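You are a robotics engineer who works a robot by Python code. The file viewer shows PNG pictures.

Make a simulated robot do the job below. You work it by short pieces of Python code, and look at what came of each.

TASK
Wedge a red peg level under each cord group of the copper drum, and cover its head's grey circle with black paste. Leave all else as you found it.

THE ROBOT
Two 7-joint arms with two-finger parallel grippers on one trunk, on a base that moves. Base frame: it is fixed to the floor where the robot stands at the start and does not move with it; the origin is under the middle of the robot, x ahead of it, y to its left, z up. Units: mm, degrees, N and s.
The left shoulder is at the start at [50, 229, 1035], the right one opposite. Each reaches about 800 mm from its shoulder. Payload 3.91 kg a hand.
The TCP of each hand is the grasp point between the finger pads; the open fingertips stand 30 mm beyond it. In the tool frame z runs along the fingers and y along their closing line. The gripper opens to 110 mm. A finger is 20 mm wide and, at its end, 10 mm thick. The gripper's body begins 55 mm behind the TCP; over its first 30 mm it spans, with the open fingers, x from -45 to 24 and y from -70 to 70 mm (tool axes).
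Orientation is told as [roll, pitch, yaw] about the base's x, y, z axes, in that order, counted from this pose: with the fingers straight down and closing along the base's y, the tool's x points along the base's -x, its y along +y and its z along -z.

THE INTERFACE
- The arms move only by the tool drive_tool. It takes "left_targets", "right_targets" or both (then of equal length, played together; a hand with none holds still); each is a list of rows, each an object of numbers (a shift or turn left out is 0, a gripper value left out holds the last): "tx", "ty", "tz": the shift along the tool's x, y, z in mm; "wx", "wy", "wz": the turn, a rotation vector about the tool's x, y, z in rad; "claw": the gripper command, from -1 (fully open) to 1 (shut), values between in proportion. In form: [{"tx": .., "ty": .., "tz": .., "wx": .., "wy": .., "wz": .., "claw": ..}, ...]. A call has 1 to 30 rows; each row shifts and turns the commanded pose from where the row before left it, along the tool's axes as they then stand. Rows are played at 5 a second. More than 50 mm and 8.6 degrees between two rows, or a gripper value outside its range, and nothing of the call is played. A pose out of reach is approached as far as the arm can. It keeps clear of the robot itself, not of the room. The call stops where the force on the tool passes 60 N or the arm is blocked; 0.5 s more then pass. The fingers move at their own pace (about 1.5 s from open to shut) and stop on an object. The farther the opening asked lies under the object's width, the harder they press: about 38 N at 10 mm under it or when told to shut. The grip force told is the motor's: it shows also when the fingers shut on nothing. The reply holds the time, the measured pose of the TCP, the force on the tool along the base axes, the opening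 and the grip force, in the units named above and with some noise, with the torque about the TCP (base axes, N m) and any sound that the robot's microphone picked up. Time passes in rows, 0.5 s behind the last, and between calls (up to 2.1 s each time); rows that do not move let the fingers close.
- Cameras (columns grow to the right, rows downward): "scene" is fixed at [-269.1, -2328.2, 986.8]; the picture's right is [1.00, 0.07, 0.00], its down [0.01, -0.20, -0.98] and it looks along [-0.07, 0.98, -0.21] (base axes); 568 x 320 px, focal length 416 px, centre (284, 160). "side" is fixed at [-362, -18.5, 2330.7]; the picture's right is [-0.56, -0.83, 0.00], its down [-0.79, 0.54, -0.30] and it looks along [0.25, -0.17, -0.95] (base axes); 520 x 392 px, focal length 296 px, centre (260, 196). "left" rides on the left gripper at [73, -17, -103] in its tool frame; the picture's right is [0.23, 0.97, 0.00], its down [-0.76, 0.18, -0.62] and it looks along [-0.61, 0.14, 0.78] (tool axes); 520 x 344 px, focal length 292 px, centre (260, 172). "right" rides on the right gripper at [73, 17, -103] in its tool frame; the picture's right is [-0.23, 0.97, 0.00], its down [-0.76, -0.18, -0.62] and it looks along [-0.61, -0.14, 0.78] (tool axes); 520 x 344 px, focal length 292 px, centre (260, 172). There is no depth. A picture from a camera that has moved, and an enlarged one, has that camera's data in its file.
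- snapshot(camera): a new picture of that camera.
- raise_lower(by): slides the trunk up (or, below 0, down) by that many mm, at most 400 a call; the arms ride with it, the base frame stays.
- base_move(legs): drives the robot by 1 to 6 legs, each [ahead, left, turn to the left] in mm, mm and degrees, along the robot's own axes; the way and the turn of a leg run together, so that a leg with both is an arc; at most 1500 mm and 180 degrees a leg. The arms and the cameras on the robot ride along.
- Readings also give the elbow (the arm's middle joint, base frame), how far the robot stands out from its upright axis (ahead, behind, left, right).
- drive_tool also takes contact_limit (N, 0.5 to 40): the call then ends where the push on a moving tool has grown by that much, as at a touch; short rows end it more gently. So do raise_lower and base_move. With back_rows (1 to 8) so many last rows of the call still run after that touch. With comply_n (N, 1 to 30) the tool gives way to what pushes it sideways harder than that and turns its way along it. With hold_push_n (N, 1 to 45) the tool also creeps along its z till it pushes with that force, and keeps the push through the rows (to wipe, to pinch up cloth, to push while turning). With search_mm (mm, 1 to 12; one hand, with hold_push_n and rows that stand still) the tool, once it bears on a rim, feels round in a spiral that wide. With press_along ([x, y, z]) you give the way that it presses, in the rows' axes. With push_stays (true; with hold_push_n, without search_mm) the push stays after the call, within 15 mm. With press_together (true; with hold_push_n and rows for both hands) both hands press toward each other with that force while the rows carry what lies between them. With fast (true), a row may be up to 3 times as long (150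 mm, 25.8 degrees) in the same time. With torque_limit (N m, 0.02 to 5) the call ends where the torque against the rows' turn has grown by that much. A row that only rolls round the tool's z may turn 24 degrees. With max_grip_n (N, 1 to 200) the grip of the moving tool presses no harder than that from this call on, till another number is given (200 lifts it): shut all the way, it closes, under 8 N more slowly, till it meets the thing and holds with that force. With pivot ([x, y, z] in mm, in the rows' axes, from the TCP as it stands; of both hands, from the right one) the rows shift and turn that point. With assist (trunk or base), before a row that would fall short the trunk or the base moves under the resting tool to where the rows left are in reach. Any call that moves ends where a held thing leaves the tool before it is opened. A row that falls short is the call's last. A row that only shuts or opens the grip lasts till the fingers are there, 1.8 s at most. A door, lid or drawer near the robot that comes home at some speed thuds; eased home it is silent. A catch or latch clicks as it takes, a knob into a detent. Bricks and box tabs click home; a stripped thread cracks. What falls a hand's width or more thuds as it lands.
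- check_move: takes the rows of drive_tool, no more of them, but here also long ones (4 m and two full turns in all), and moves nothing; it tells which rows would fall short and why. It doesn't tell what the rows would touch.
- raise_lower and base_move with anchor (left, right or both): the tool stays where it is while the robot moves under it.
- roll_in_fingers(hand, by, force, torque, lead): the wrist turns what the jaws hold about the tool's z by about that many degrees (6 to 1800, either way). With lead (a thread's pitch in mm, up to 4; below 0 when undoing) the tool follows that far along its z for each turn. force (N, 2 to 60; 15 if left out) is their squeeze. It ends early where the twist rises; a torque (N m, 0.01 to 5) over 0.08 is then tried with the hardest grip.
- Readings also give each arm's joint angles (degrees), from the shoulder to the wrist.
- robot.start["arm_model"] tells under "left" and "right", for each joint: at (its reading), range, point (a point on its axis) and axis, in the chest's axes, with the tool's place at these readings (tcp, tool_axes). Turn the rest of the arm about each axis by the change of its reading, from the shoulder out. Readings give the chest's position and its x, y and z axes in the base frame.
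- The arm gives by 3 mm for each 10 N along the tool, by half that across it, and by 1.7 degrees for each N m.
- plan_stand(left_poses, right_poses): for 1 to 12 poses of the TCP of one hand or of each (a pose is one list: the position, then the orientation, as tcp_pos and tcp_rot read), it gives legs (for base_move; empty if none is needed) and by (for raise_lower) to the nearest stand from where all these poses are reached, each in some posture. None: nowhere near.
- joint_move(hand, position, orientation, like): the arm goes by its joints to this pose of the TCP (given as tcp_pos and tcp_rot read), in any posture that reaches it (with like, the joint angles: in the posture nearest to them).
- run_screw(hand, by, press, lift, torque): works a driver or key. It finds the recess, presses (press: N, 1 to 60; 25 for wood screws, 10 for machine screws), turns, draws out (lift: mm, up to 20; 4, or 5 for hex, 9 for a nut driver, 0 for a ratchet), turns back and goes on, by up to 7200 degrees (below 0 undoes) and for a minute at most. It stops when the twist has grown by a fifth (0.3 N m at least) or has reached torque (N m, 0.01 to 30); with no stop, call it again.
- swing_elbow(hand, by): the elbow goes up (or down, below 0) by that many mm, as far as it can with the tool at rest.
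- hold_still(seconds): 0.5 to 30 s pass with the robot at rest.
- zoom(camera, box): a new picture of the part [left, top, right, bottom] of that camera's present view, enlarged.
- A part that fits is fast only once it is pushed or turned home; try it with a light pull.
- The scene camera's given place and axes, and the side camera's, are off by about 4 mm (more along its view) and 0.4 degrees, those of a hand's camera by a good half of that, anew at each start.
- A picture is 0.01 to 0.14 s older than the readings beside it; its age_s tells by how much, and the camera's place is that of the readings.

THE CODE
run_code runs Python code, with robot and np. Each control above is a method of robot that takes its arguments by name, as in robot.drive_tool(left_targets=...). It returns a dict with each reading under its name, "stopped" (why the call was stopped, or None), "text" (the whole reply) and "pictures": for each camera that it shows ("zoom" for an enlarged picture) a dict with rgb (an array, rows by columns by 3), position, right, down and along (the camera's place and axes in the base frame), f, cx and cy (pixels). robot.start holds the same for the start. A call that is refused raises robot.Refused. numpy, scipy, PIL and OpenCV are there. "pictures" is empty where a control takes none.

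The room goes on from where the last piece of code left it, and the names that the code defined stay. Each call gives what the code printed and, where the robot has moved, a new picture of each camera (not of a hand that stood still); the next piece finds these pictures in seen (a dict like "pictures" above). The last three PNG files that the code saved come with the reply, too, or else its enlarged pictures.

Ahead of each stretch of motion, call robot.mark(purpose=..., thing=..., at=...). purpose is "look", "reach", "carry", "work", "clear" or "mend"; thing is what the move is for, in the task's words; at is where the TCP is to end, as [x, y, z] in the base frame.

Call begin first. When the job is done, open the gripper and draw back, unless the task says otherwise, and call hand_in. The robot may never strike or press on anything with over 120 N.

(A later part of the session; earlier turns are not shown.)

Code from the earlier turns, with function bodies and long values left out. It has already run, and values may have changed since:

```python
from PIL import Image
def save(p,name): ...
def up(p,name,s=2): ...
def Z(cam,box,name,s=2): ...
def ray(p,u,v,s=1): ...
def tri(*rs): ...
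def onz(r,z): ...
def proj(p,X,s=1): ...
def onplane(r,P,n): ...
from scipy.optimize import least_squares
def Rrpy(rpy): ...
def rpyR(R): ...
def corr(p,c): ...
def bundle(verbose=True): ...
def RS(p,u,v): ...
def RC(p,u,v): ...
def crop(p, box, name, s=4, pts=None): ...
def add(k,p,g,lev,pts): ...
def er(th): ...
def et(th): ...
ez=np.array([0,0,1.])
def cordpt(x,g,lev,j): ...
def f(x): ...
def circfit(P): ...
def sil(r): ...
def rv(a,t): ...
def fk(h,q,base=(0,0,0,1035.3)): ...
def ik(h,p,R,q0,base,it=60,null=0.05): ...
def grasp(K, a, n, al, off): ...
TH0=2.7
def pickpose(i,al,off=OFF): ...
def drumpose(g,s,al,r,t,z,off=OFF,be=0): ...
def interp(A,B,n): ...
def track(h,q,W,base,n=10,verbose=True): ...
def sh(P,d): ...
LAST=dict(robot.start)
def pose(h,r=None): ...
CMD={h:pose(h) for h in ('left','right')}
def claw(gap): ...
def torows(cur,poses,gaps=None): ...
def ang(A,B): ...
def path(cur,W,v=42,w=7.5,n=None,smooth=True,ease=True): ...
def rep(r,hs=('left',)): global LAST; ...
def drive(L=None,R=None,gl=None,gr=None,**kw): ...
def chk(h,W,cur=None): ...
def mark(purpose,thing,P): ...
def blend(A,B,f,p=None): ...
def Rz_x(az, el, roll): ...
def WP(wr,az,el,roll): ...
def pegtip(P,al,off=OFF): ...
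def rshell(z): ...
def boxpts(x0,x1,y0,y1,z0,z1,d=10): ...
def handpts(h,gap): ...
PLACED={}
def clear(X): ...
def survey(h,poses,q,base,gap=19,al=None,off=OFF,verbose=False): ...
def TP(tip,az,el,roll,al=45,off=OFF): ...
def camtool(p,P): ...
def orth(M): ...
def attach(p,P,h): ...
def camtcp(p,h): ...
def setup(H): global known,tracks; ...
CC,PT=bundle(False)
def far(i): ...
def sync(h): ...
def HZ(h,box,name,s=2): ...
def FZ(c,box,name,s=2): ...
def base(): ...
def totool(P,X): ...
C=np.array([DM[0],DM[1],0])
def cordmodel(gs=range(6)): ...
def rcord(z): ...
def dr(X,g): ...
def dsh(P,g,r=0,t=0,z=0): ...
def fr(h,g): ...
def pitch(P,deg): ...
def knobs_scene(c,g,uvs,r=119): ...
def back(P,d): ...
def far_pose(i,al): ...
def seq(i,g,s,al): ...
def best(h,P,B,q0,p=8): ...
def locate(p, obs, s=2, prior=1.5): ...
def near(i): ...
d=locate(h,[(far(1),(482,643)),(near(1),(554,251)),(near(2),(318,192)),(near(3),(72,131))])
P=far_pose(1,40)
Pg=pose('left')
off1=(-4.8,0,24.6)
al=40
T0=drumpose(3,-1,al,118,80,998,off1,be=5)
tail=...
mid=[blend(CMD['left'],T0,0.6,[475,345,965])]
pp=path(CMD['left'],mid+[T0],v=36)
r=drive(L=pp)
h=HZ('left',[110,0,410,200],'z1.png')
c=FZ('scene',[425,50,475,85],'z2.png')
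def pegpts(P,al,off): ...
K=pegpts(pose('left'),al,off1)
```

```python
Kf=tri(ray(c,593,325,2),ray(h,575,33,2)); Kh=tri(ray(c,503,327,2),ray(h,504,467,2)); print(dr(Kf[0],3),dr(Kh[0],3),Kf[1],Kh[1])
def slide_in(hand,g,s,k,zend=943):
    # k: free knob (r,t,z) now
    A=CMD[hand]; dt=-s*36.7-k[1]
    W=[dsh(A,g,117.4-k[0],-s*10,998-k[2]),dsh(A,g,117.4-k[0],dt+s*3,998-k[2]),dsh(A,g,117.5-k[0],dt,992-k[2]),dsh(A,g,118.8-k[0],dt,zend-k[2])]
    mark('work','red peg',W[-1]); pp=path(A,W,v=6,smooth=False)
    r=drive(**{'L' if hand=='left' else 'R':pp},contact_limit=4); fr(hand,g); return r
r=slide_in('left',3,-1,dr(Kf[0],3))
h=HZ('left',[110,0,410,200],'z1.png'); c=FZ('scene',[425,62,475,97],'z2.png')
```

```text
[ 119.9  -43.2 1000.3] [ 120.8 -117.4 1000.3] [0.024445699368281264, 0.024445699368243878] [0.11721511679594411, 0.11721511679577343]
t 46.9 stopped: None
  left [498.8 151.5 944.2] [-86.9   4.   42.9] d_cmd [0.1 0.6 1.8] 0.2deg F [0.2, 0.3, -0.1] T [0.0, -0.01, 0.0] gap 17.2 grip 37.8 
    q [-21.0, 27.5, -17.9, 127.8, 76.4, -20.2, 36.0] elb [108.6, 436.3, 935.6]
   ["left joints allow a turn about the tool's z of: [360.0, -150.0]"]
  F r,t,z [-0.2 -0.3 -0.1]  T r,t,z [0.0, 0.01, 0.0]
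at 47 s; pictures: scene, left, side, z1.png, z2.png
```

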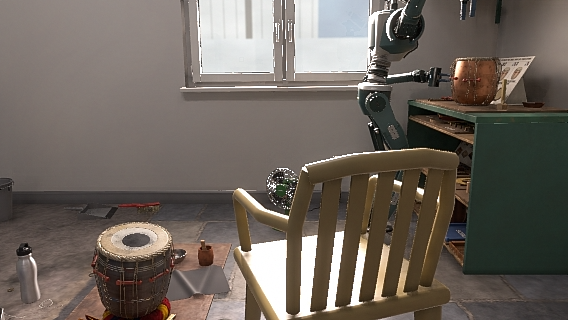

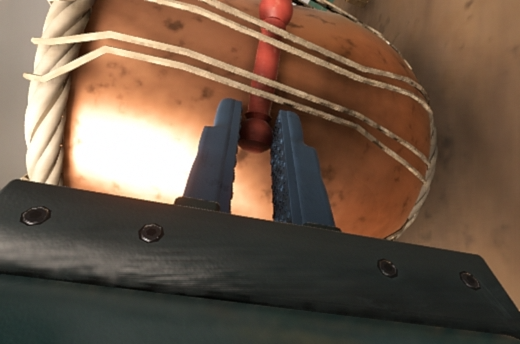

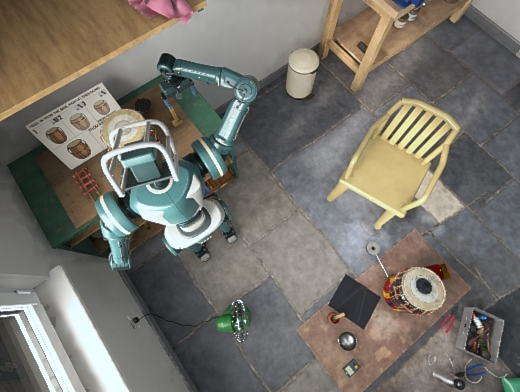

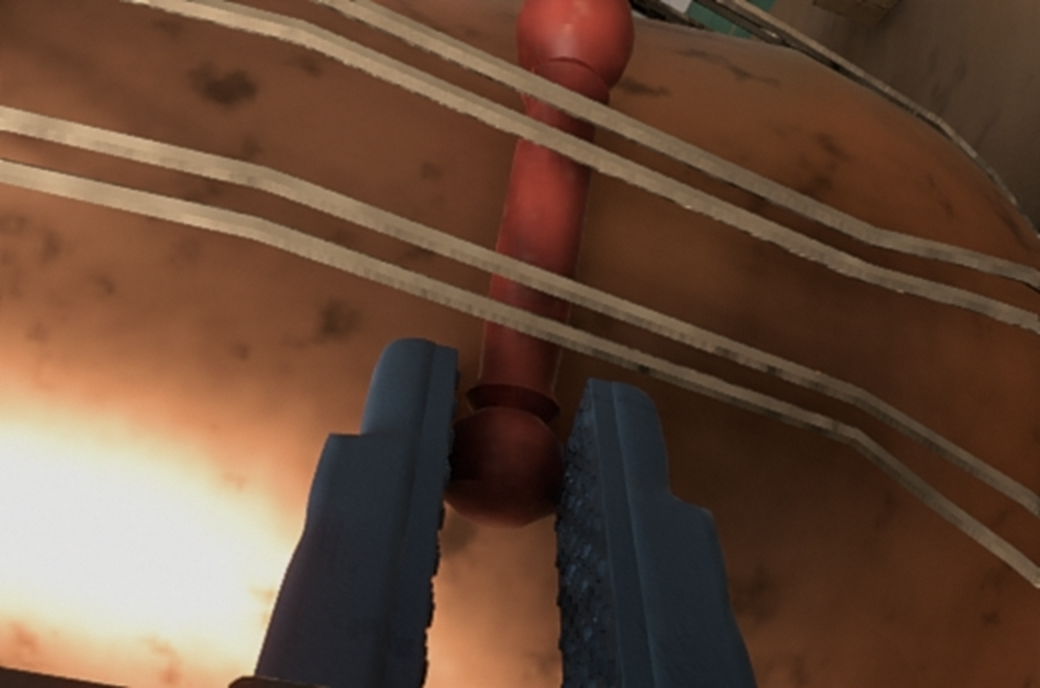

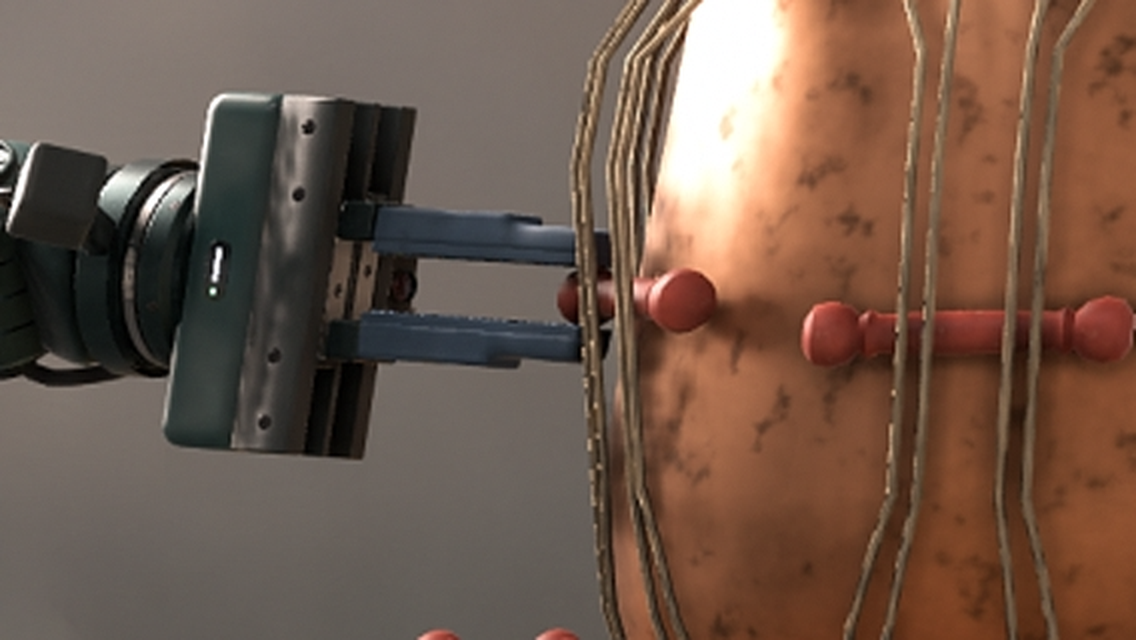

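```python
A=CMD['left']; S=dsh(A,3,1.0,0,-8); Pp=pitch(dsh(S,3,0.3,0,-14),4.2)
r=drive(L=path(A,[S],n=2,ease=False)+path(S,[Pp],n=4,ease=False)+[Pp]*2); fr('left',3)
h=HZ('left',[110,0,410,200],'z1.png'); c=FZ('scene',[425,62,475,97],'z2.png')
```

```text
t 48.6 stopped: None
  left [498.1 151.5 934.2] [-85.2   4.2  43.8] d_cmd [ 0.7  0.6 13.8] 2.8deg F [1.2, 2.0, 19.9] T [-0.9, -0.44, 0.07] gap 17.7 grip 38.2 
    q [-21.5, 26.3, -17.9, 127.1, 72.0, -20.8, 39.0] elb [103.7, 430.3, 932.2]
   ["left joints allow a turn about the tool's z of: [360.0, -130.0]"]
  F r,t,z [-1.3 -1.9 19.9]  T r,t,z [0.92, 0.4, 0.07]
at 49 s; pictures: scene, left, side, z1.png, z2.png
```

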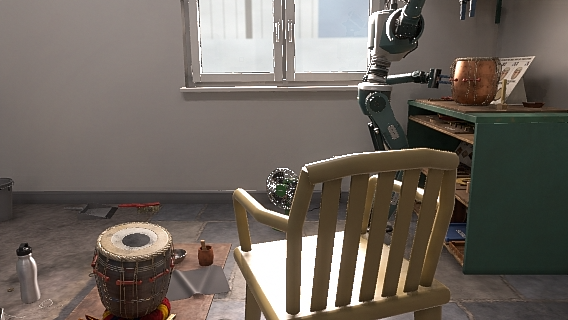

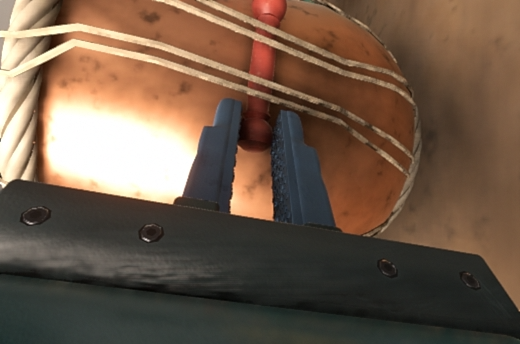

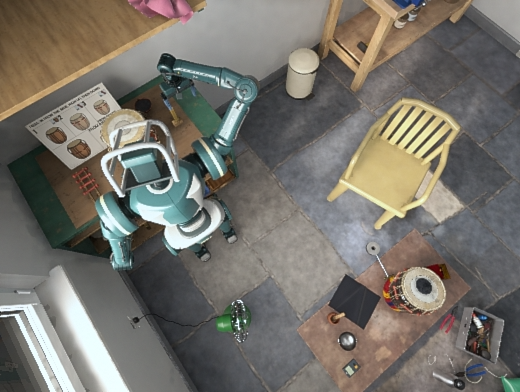

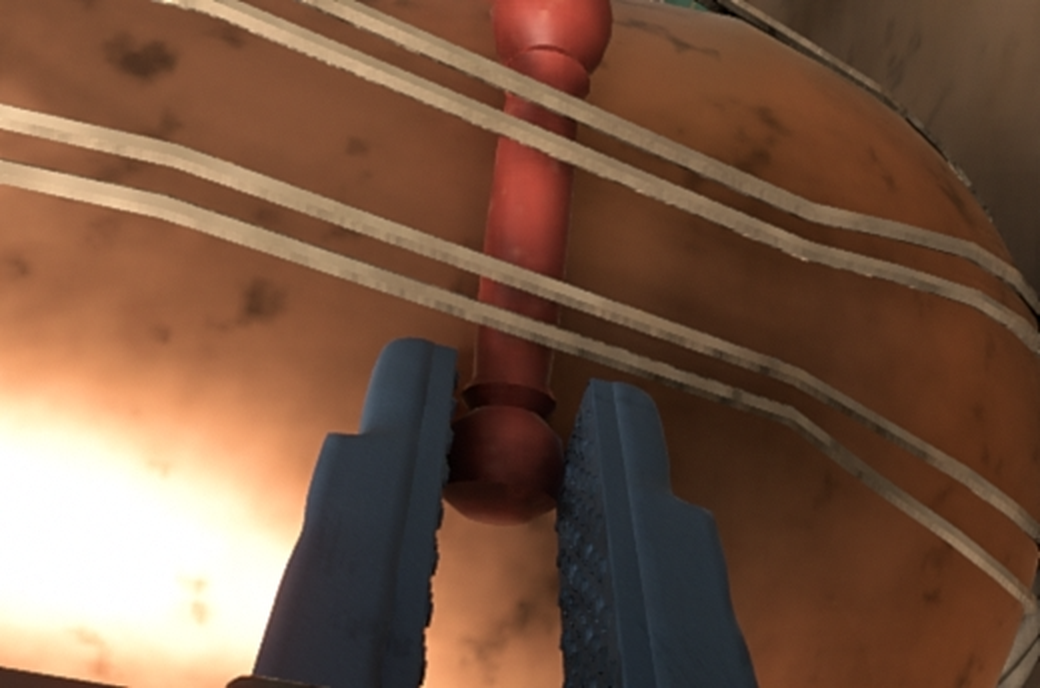

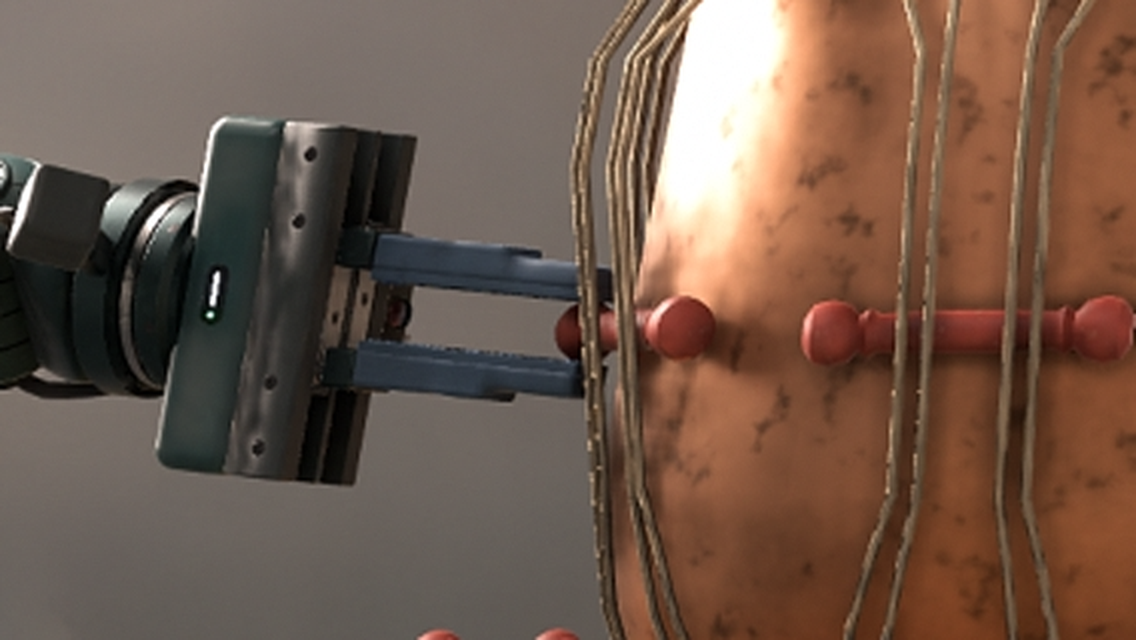

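```python
Pp2=pitch(dsh(S,3,0.0,0,-19),7.4)
r=drive(L=path(Pp,[Pp2],n=2,ease=False)+[Pp2]*2); fr('left',3)
h=HZ('left',[110,0,410,200],'z1.png'); c=FZ('scene',[425,62,475,97],'z2.png')
```

```text
t 49.5 stopped: None
  left [499.1 150.7 932.5] [-82.9   4.   43.7] d_cmd [ 1.4 -0.2 17.1] 3.6deg F [-0.4, 0.8, 29.0] T [-0.92, -0.56, 0.03] gap 18.2 grip 38.1 
    q [-21.6, 24.6, -16.4, 127.9, 66.1, -24.9, 43.9] elb [105.0, 424.1, 925.0]
   ["left joints allow a turn about the tool's z of: [360.0, -100.0]"]
  F r,t,z [ 0.4 -0.8 29. ]  T r,t,z [0.95, 0.52, 0.03]
at 50 s; pictures: scene, side, z1.png, z2.png
```

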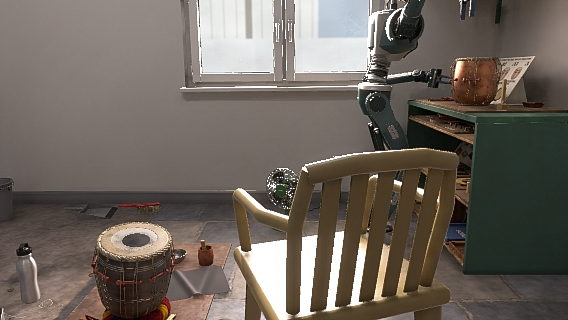

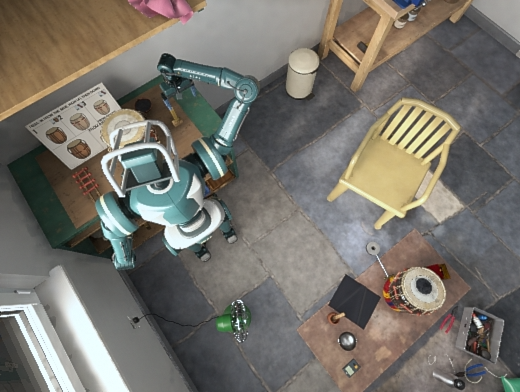

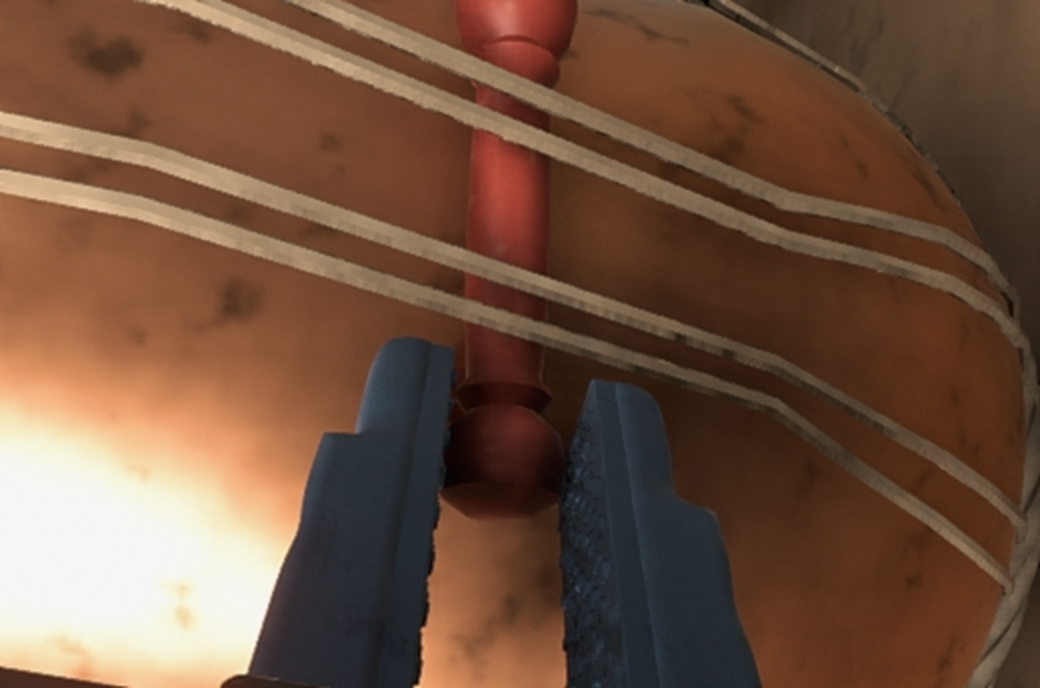

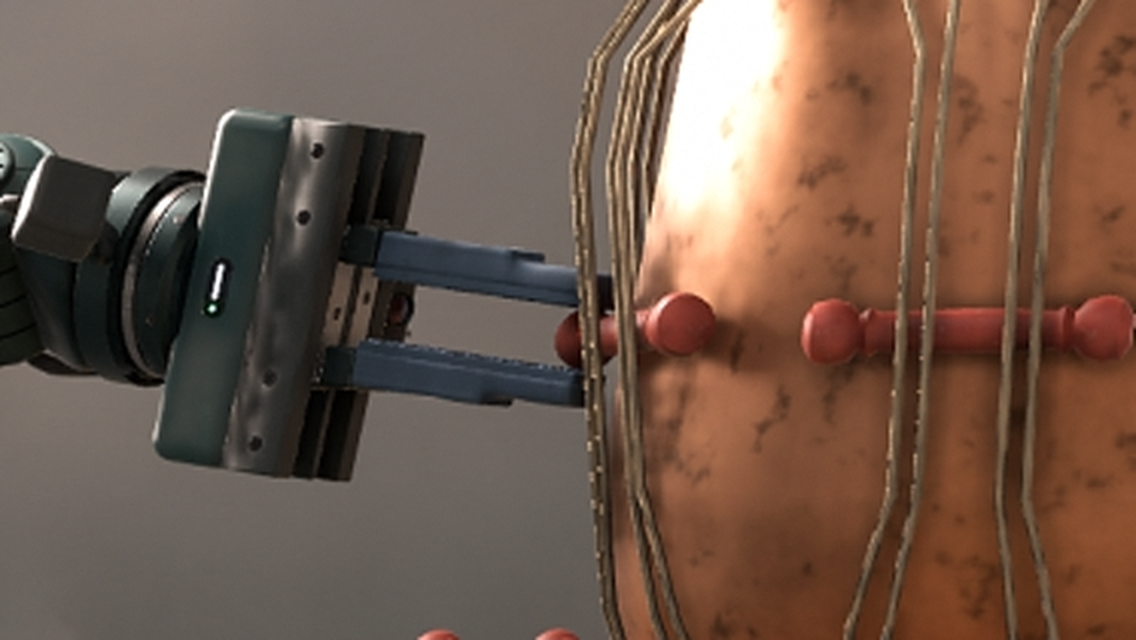

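```python
Bp=pitch(dsh(S,3,0.3,0,-2.8),0.8)
r=drive(L=path(Pp2,[Bp],n=4,ease=False)+[Bp]*2); fr('left',3)
h=HZ('left',[110,0,410,200],'z1.png'); c=FZ('scene',[425,62,475,97],'z2.png'); c2=FZ('scene',[450,65,500,100],'z3.png')
```

```text
t 50.8 stopped: None
  left [498.9 151.2 932.4] [-86.1   4.1  43.2] d_cmd [1.5 0.3 0.8] 0.5deg F [3.3, 0.1, -1.2] T [-0.22, 0.0, 0.05] gap 17.8 grip 37.9 
    q [-20.9, 28.5, -19.2, 126.3, 77.4, -18.5, 34.7] elb [107.6, 438.5, 934.5]
   ["left joints allow a turn about the tool's z of: [360.0, -150.0]"]
  F r,t,z [-3.3  0.1 -1.2]  T r,t,z [0.22, -0.01, 0.05]
at 51 s; pictures: scene, left, side, z1.png, z2.png, z3.png
```

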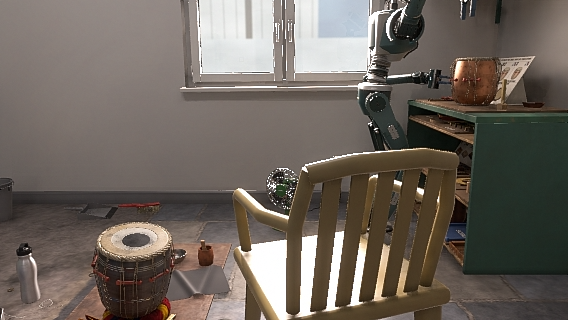

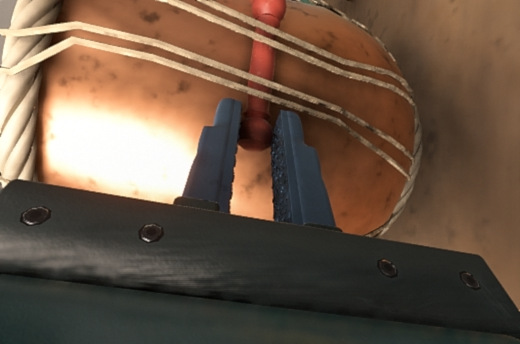

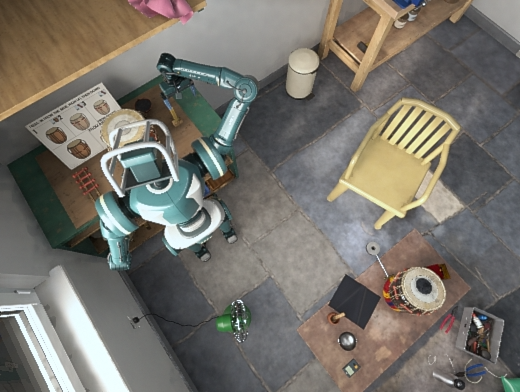

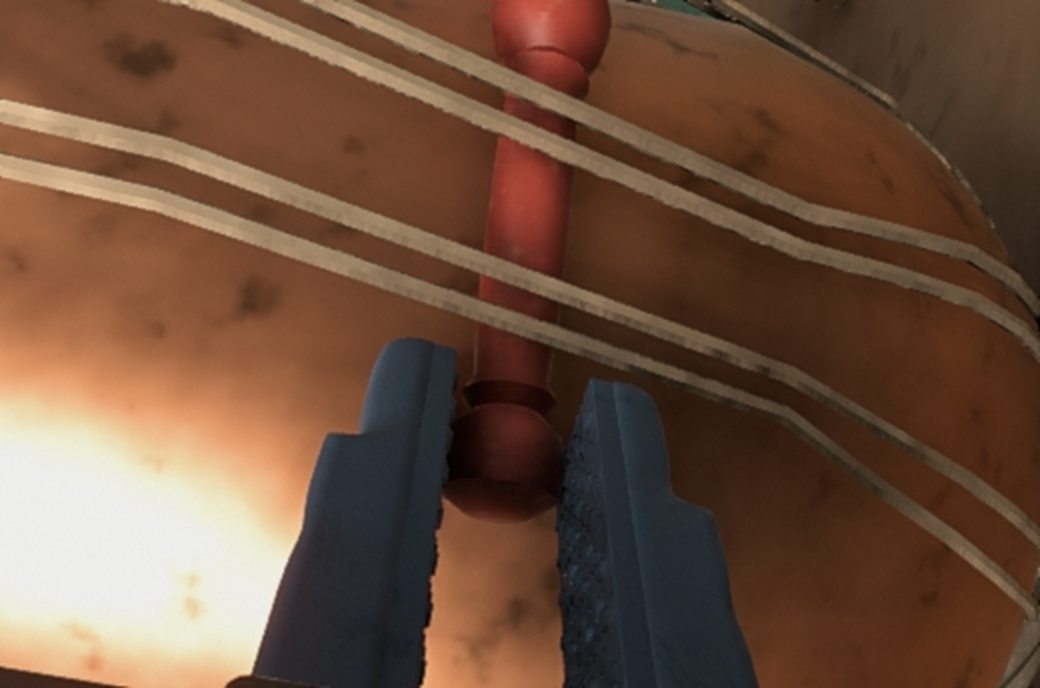

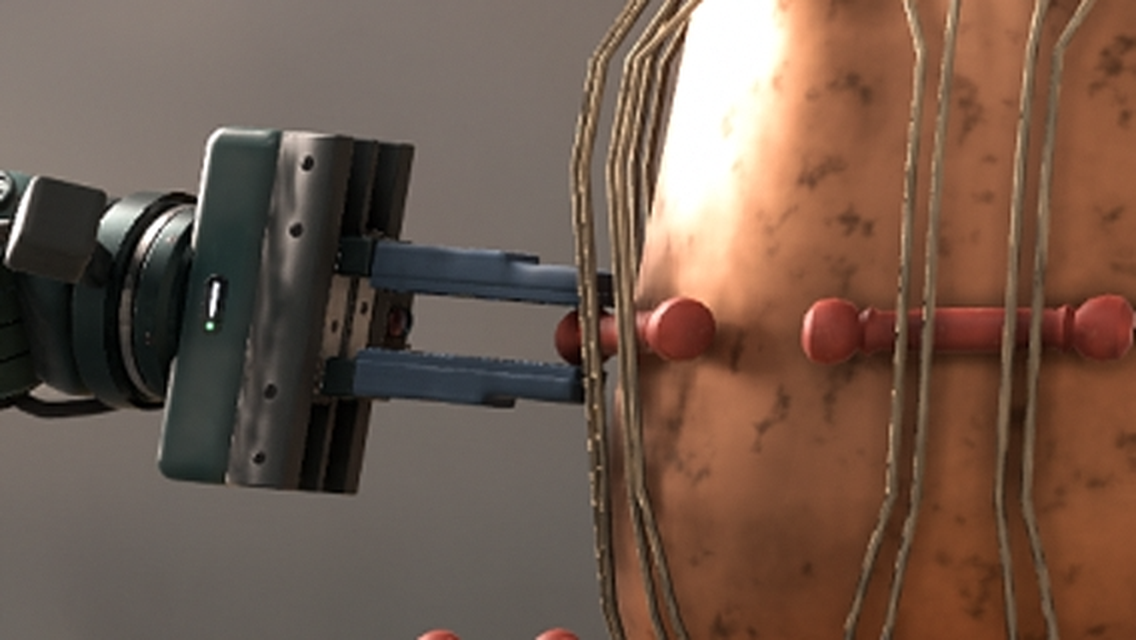

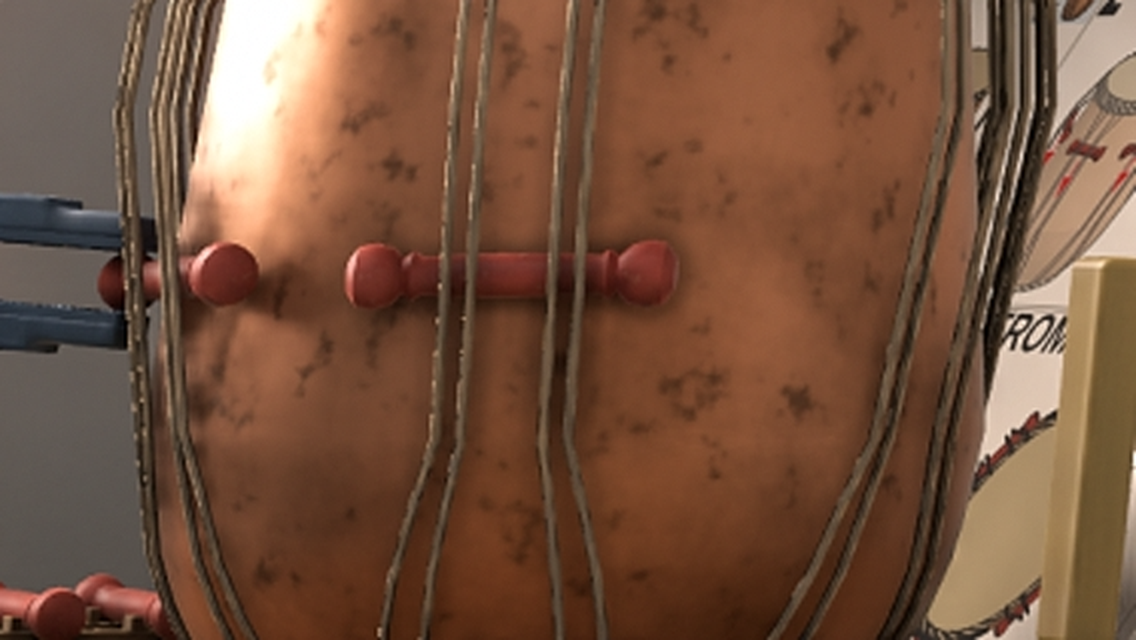

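```python
def about(P,X,axis,deg):
    Q=rv(axis,np.radians(deg)); return (X+Q@(P[0]-X),Q@P[1])
def seat(g): return C+er(TH0+60*g)*119+ez*934
A=CMD['left']; Lv=about(dsh(A,3,-0.8,0,-0.5),seat(3),er(TH0+180),-2.2); print(Lv[0]-A[0])
mark('clear','red peg',back(Lv,28))
pp=[Lv,Lv,Lv,Lv]+path(Lv,[back(Lv,28)],v=18)
r=drive(L=pp,gl=[None,None,33])
PLACED[3]=934
h=HZ('left',[110,0,410,200],'z1.png'); c=FZ('scene',[425,62,475,97],'z2.png')
al=45; P=far_pose(2,al); pre=sh(P,[0,6,30]); off2=(-2.5,0,24)
pp=path(CMD['left'],[blend(CMD['left'],pre,0.45,[480,340,920]),pre])
T=[drumpose(1,1,al,*x,off2,be=10) for x in ((118,80,998),(117.5,0,998),(119,0,930))]
lift=sh(P,[0,0,45]); mid=blend(lift,T[0],0.7,[575,370,970])
rr=chk('left',pp+[P,lift,mid]+T+[pitch(dsh(T[-1],1,0,0,-10),4.2),back(T[-1],28)])
q=survey('left',pp,LAST['left_joint angles'],base(),33); q=survey('left',path(P,[lift,mid]+T[:1]),q,base(),19,al,off2,verbose=True)
```

```text
[0.8 0.1 1.5]
t 52.8 stopped: None
  left [478.5 171.5 936.6] [-84.1   2.6  43.3] d_cmd [-0.8  0.1  0.7] 0.4deg F [0.3, 0.5, 0.3] T [0.0, 0.01, 0.01] gap 32.4 grip 0.1 
    q [-25.9, 33.0, -16.0, 130.5, 77.4, -17.9, 35.6] elb [94.2, 461.3, 954.8]
   ["left joints allow a turn about the tool's z of: [360.0, -150.0]"]
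every row is in reach
n 13 ikerr 0 near: [('fing-shell', 34, 0), ('fing-cord', 38, 1), ('fing-peg', 24, 0), ('fing-board', 38, 12), ('fing-rack', 9, 12)] 
  qmin [-38.  36. -27.  57.  79. -91.  39.] qmax [ 30.  69.  18. 132. 116. -20.  76.]
0 [583.5 496.4 855. ] [ 30.  56. -28.  58. 105. -90.  76.] 0 [ 294.  550. 1050.]
1 [583.4 495.8 882.7] [ 31.  57. -27.  61. 108. -92.  82.] 0 [ 292.  556. 1059.]
2 [582.9 490.9 899.4] [ 32.  58. -27.  61. 111. -95.  89.] 0 [ 294.  557. 1062.]
3 [581.9 481.8 913.1] [ 31.  58. -27.  62. 115. -96.  97.] 0 [ 292.  558. 1064.]
4 [580.7 469.1 924.4] [ 30.  59. -27.  64. 119. -95. 105.] 0 [ 289.  559. 1064.]
5 [579.3 453.7 933.9] [ 29.  59. -26.  67. 122. -94. 114.] 0 [ 284.  561. 1062.]
6 [577.9 436.3 942.2] [ 26.  59. -25.  71. 126. -91. 122.] 0 [ 277.  562. 1061.]
7 [576.7 417.8 949.7] [ 24.  60. -24.  75. 130. -87. 129.] 0 [ 270.  563. 1058.]
8 [575.7 398.8 957.2] [ 21.  60. -23.  79. 133. -83. 137.] 0 [ 263.  564. 1056.]
9 [575.1 380.2 965.1] [ 18.  60. -22.  83. 136. -78. 144.] 0 [ 256.  565. 1055.]
10 [575.1 362.3 973.8] [ 16.  61. -22.  87. 138. -73. 151.] 0 [ 249.  566. 1054.]
11 [576.4 342.4 982.3] [ 14.  61. -22.  92. 141. -67. 158.] 0 [ 244.  567. 1053.]
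12 [578.7 320.5 990.3] [ 13.  61. -23.  96. 142. -60. 165.] 0 [ 242.  567. 1053.]
13 [581.5 297.3 997.9] [ 14.  62. -25. 100. 144. -52. 171.] 0 [ 242.  568. 1054.]
14 [ 582.8  286.7 1001.3] [ 16.  63. -30. 102. 148. -47. 172.] 0 [ 245.  571. 1062.]
n 15 ikerr 0 near: [('fing-cord', 27, 14), ('fing-board', 35, 0), ('fing-rack', 6, 0), ('peg-shell', 12, 14), ('peg-cord', 18, 14), ('peg-board', 35, 0), ('peg-rack', 6, 0)] 
  qmin [ 13.  56. -30.  58. 105. -96.  76.] qmax [ 32.  63. -22. 102. 148. -47. 172.]
at 53 s; pictures: scene, left, side, z1.png, z2.png
```

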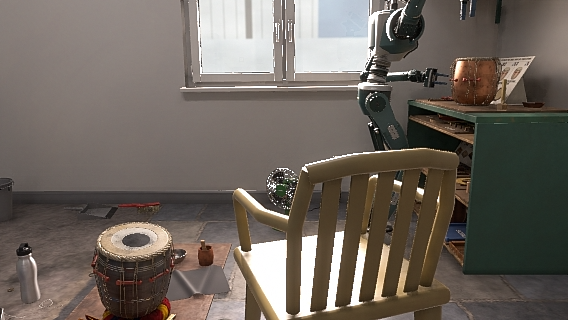

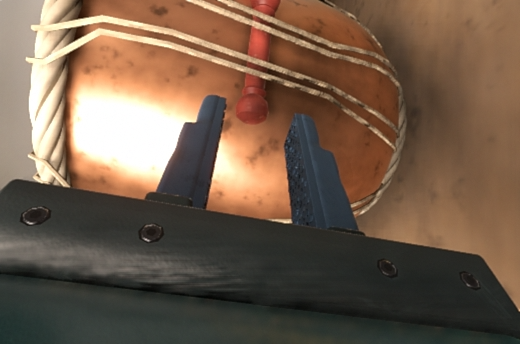

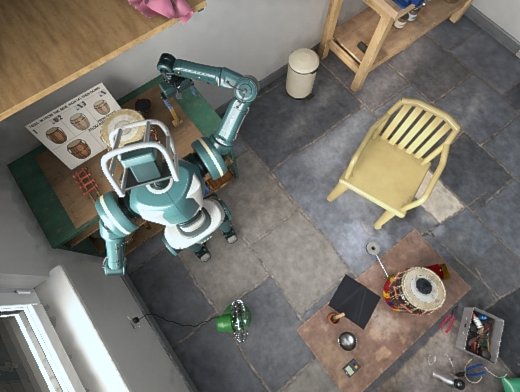

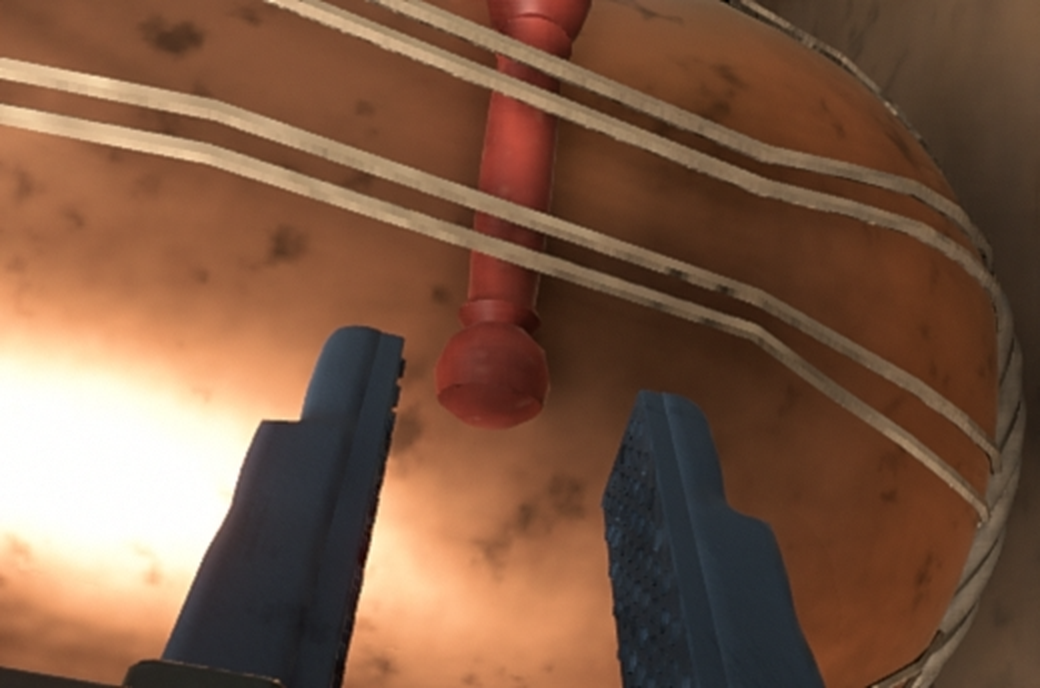

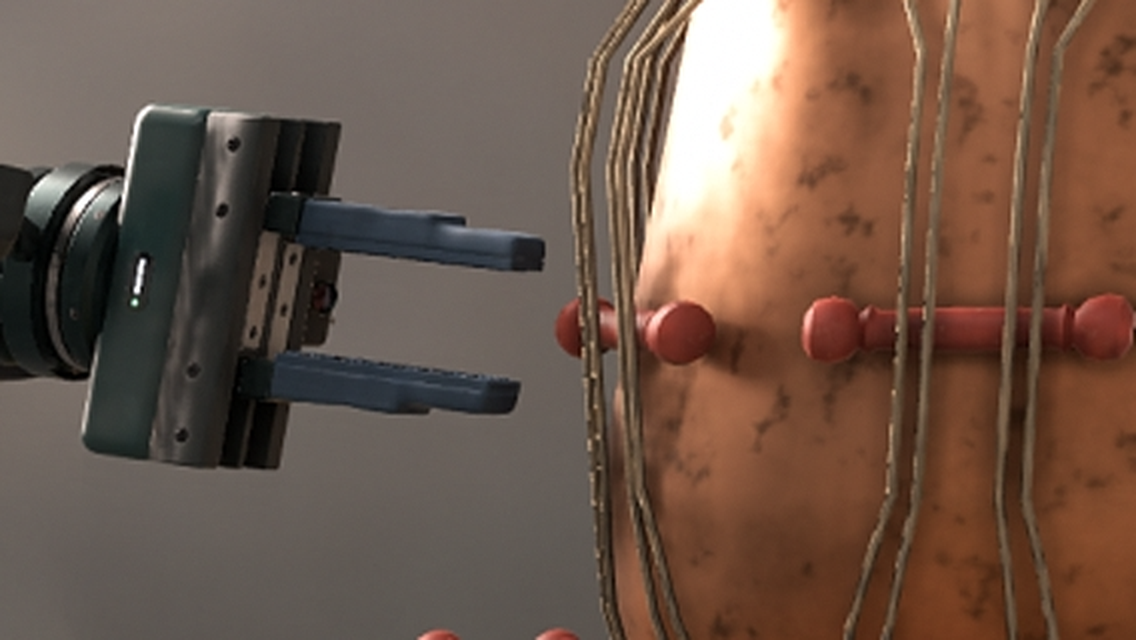

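```python
def watch(name='z3.png'):
    c2=FZ('scene',[450,65,500,100],name); W_.append((LAST['clock'],c2)); return c2
W_=[(50.8,c2)]; watch()
mark('reach','red peg',P)
r=drive(L=pp)
h=HZ('left',[100,0,340,160],'z1.png'); c=FZ('scene',[405,70,455,105],'z2.png'); watch()
print(proj(h,np.array([far(2),near(2),far(3),near(3)]),2))
def strip(box=(165,110,350,165)):
    ims=[Image.fromarray(p['rgb']).crop(box).resize(((box[2]-box[0])*5,(box[3]-box[1])*5),Image.BICUBIC) for t,p in W_[-4:]]
    Image.fromarray(np.concatenate([np.array(i) for i in ims],0)).save('z3.png')
def pegv(p,cols):
    a=p['rgb'][105:170,cols[0]:cols[1]].astype(float); k=((a[...,2]+3)/(a[...,1]+3)).mean(1); w=np.clip((k-0.8)/0.1,0,1); return round((w*np.arange(105,170)).sum()/w.sum()*2+1,1)
for t,p in W_: print(t,pegv(p,(184,192)),pegv(p,(248,266)),pegv(p,(320,328)))
strip()
```

```text
t 56.0 stopped: None
  left [583.2 504.9 859.1] [ 0.6 45.1 93.3] d_cmd [-0.3  2.5  0.6] 0.5deg F [-0.3, 0.4, 0.3] T [0.02, 0.02, -0.01] gap 32.4 grip 0.1 
    q [29.6, 55.7, -26.1, 57.4, 104.8, -91.5, 76.1] elb [293.3, 546.7, 1052.9]
   ["left joints allow a turn about the tool's z of: [240.0, -100.0]"]
[[651.9 562.5]
 [737.1  80.4]
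 [347.3 498.7]
 [451.3   2.6]]
50.8 259.8 265.7 258.7
52.8 261.3 264.7 256.9
56.0 262.5 265.4 258.7
at 56 s; pictures: scene, left, side, z1.png, z2.png, z3.png
```

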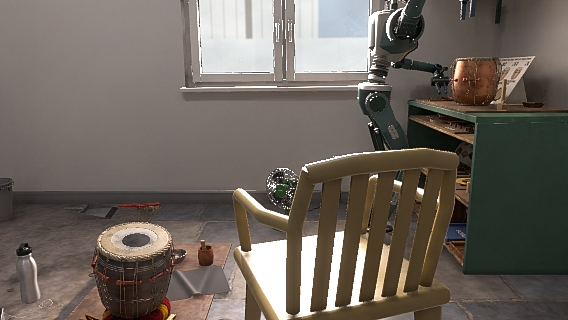

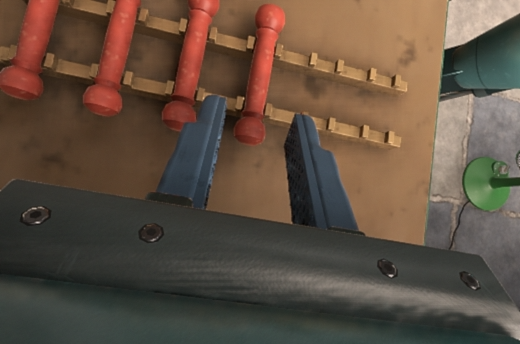

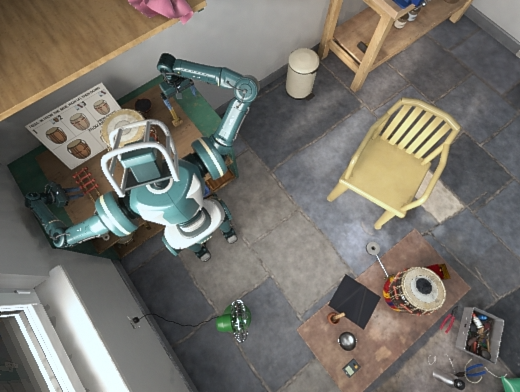

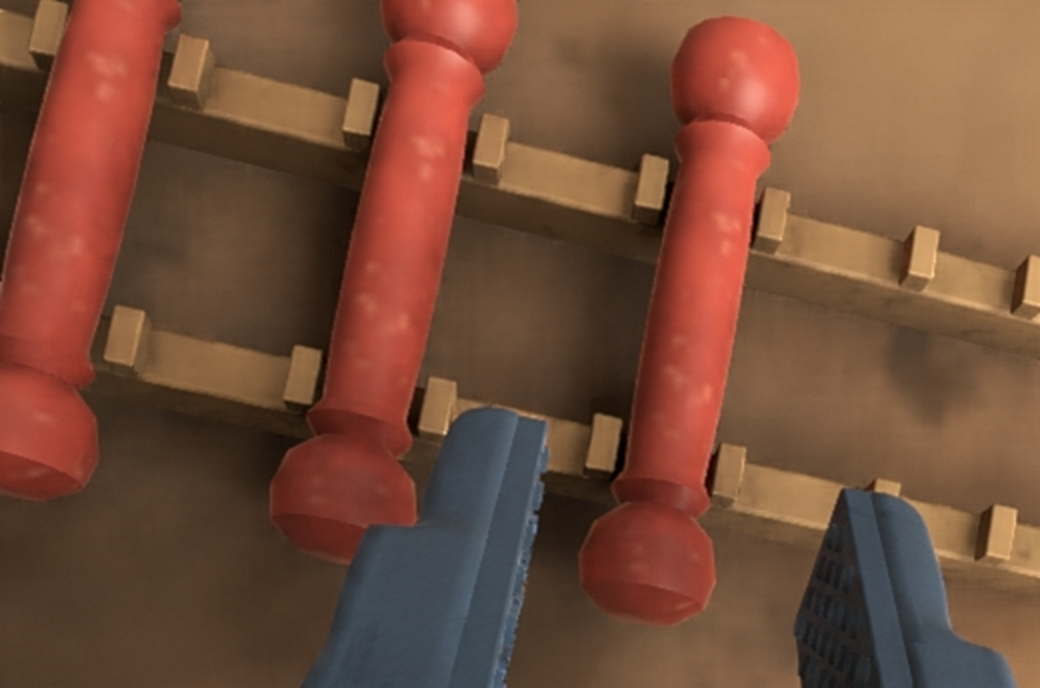

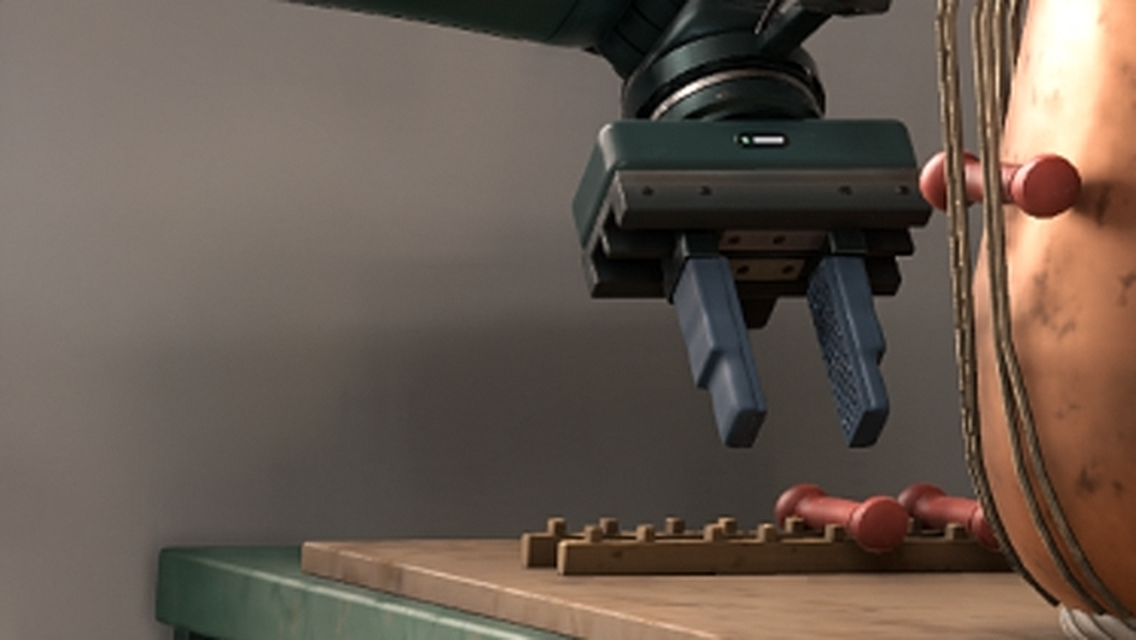

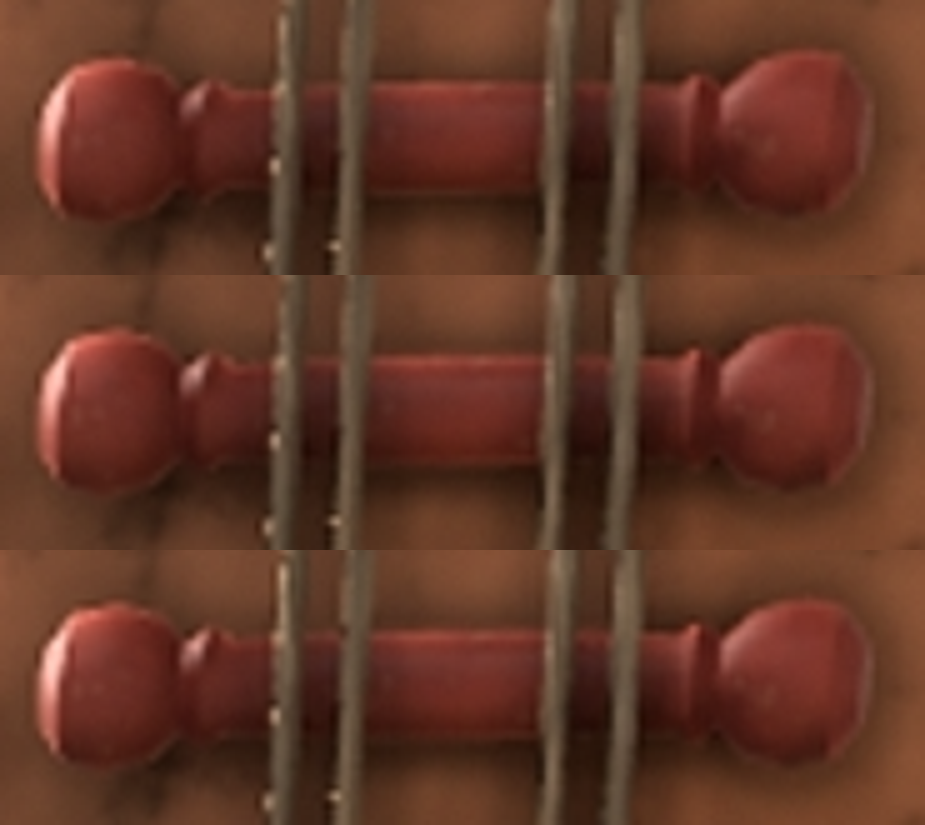

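```python
d=locate(h,[(far(2),(648,562)),(near(2),(736,81)),(far(3),(344,499))])
Pn=pose('left'); tips=np.array([[10,-16.8,30],[10,16.8,30],[-10,-16.8,30]])@Pn[1].T+Pn[0]+d; print(proj(c,tips,2))
CMD['left']=sh(Pn,d)
pp=path(CMD['left'],[P],v=15); r=drive(L=pp+[P],gl=[None]*len(pp)+[0])
hg=corr(attach(Z('left',[170,0,370,170],'z1.png'),P,'left'),CC['left']); cg=FZ('scene',[405,70,455,105],'z2.png')
print(proj(hg,np.array([far(2),far(3)]),2), proj(cg,np.array([[10,-9.2,30],[10,9.2,30],[-10,9.2,30]])@P[1].T+P[0],2),'knob in tool',totool(pose('left'),far(2)))
pp=path(P,[sh(P,[0,0,15]),lift,mid]+T[:1],v=36)
rr=chk('left',pp+T[1:])
```

```text
hand is off its reading by [-0.4 -0.1  0.1] res [ 0.2  0.1 -0.2 -0.1  0.1 -0. ]
[[861.6 411.3]
 [766.6 410.7]
 [843.7 449.2]]
t 57.8 stopped: None
  left [585.1 495.  830.2] [-0.3 45.  92.3] d_cmd [ 1.6 -1.4  1.7] 0.3deg F [0.7, 0.4, -0.8] T [0.01, 0.0, 0.01] gap 17.1 grip 37.9 
    q [29.1, 52.7, -26.8, 54.2, 103.1, -89.4, 72.8] elb [297.4, 542.8, 1036.8]
   ["left joints allow a turn about the tool's z of: [240.0, -100.0]"]
[[464.1 536.7]
 [113.7 465.2]] [[842.4 499.7]
 [790.2 499.7]
 [773.3 537.1]] knob in tool [-4.3  1.6 23.9]
every row is in reach
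at 58 s; pictures: scene, left, side, z1.png, z2.png
```

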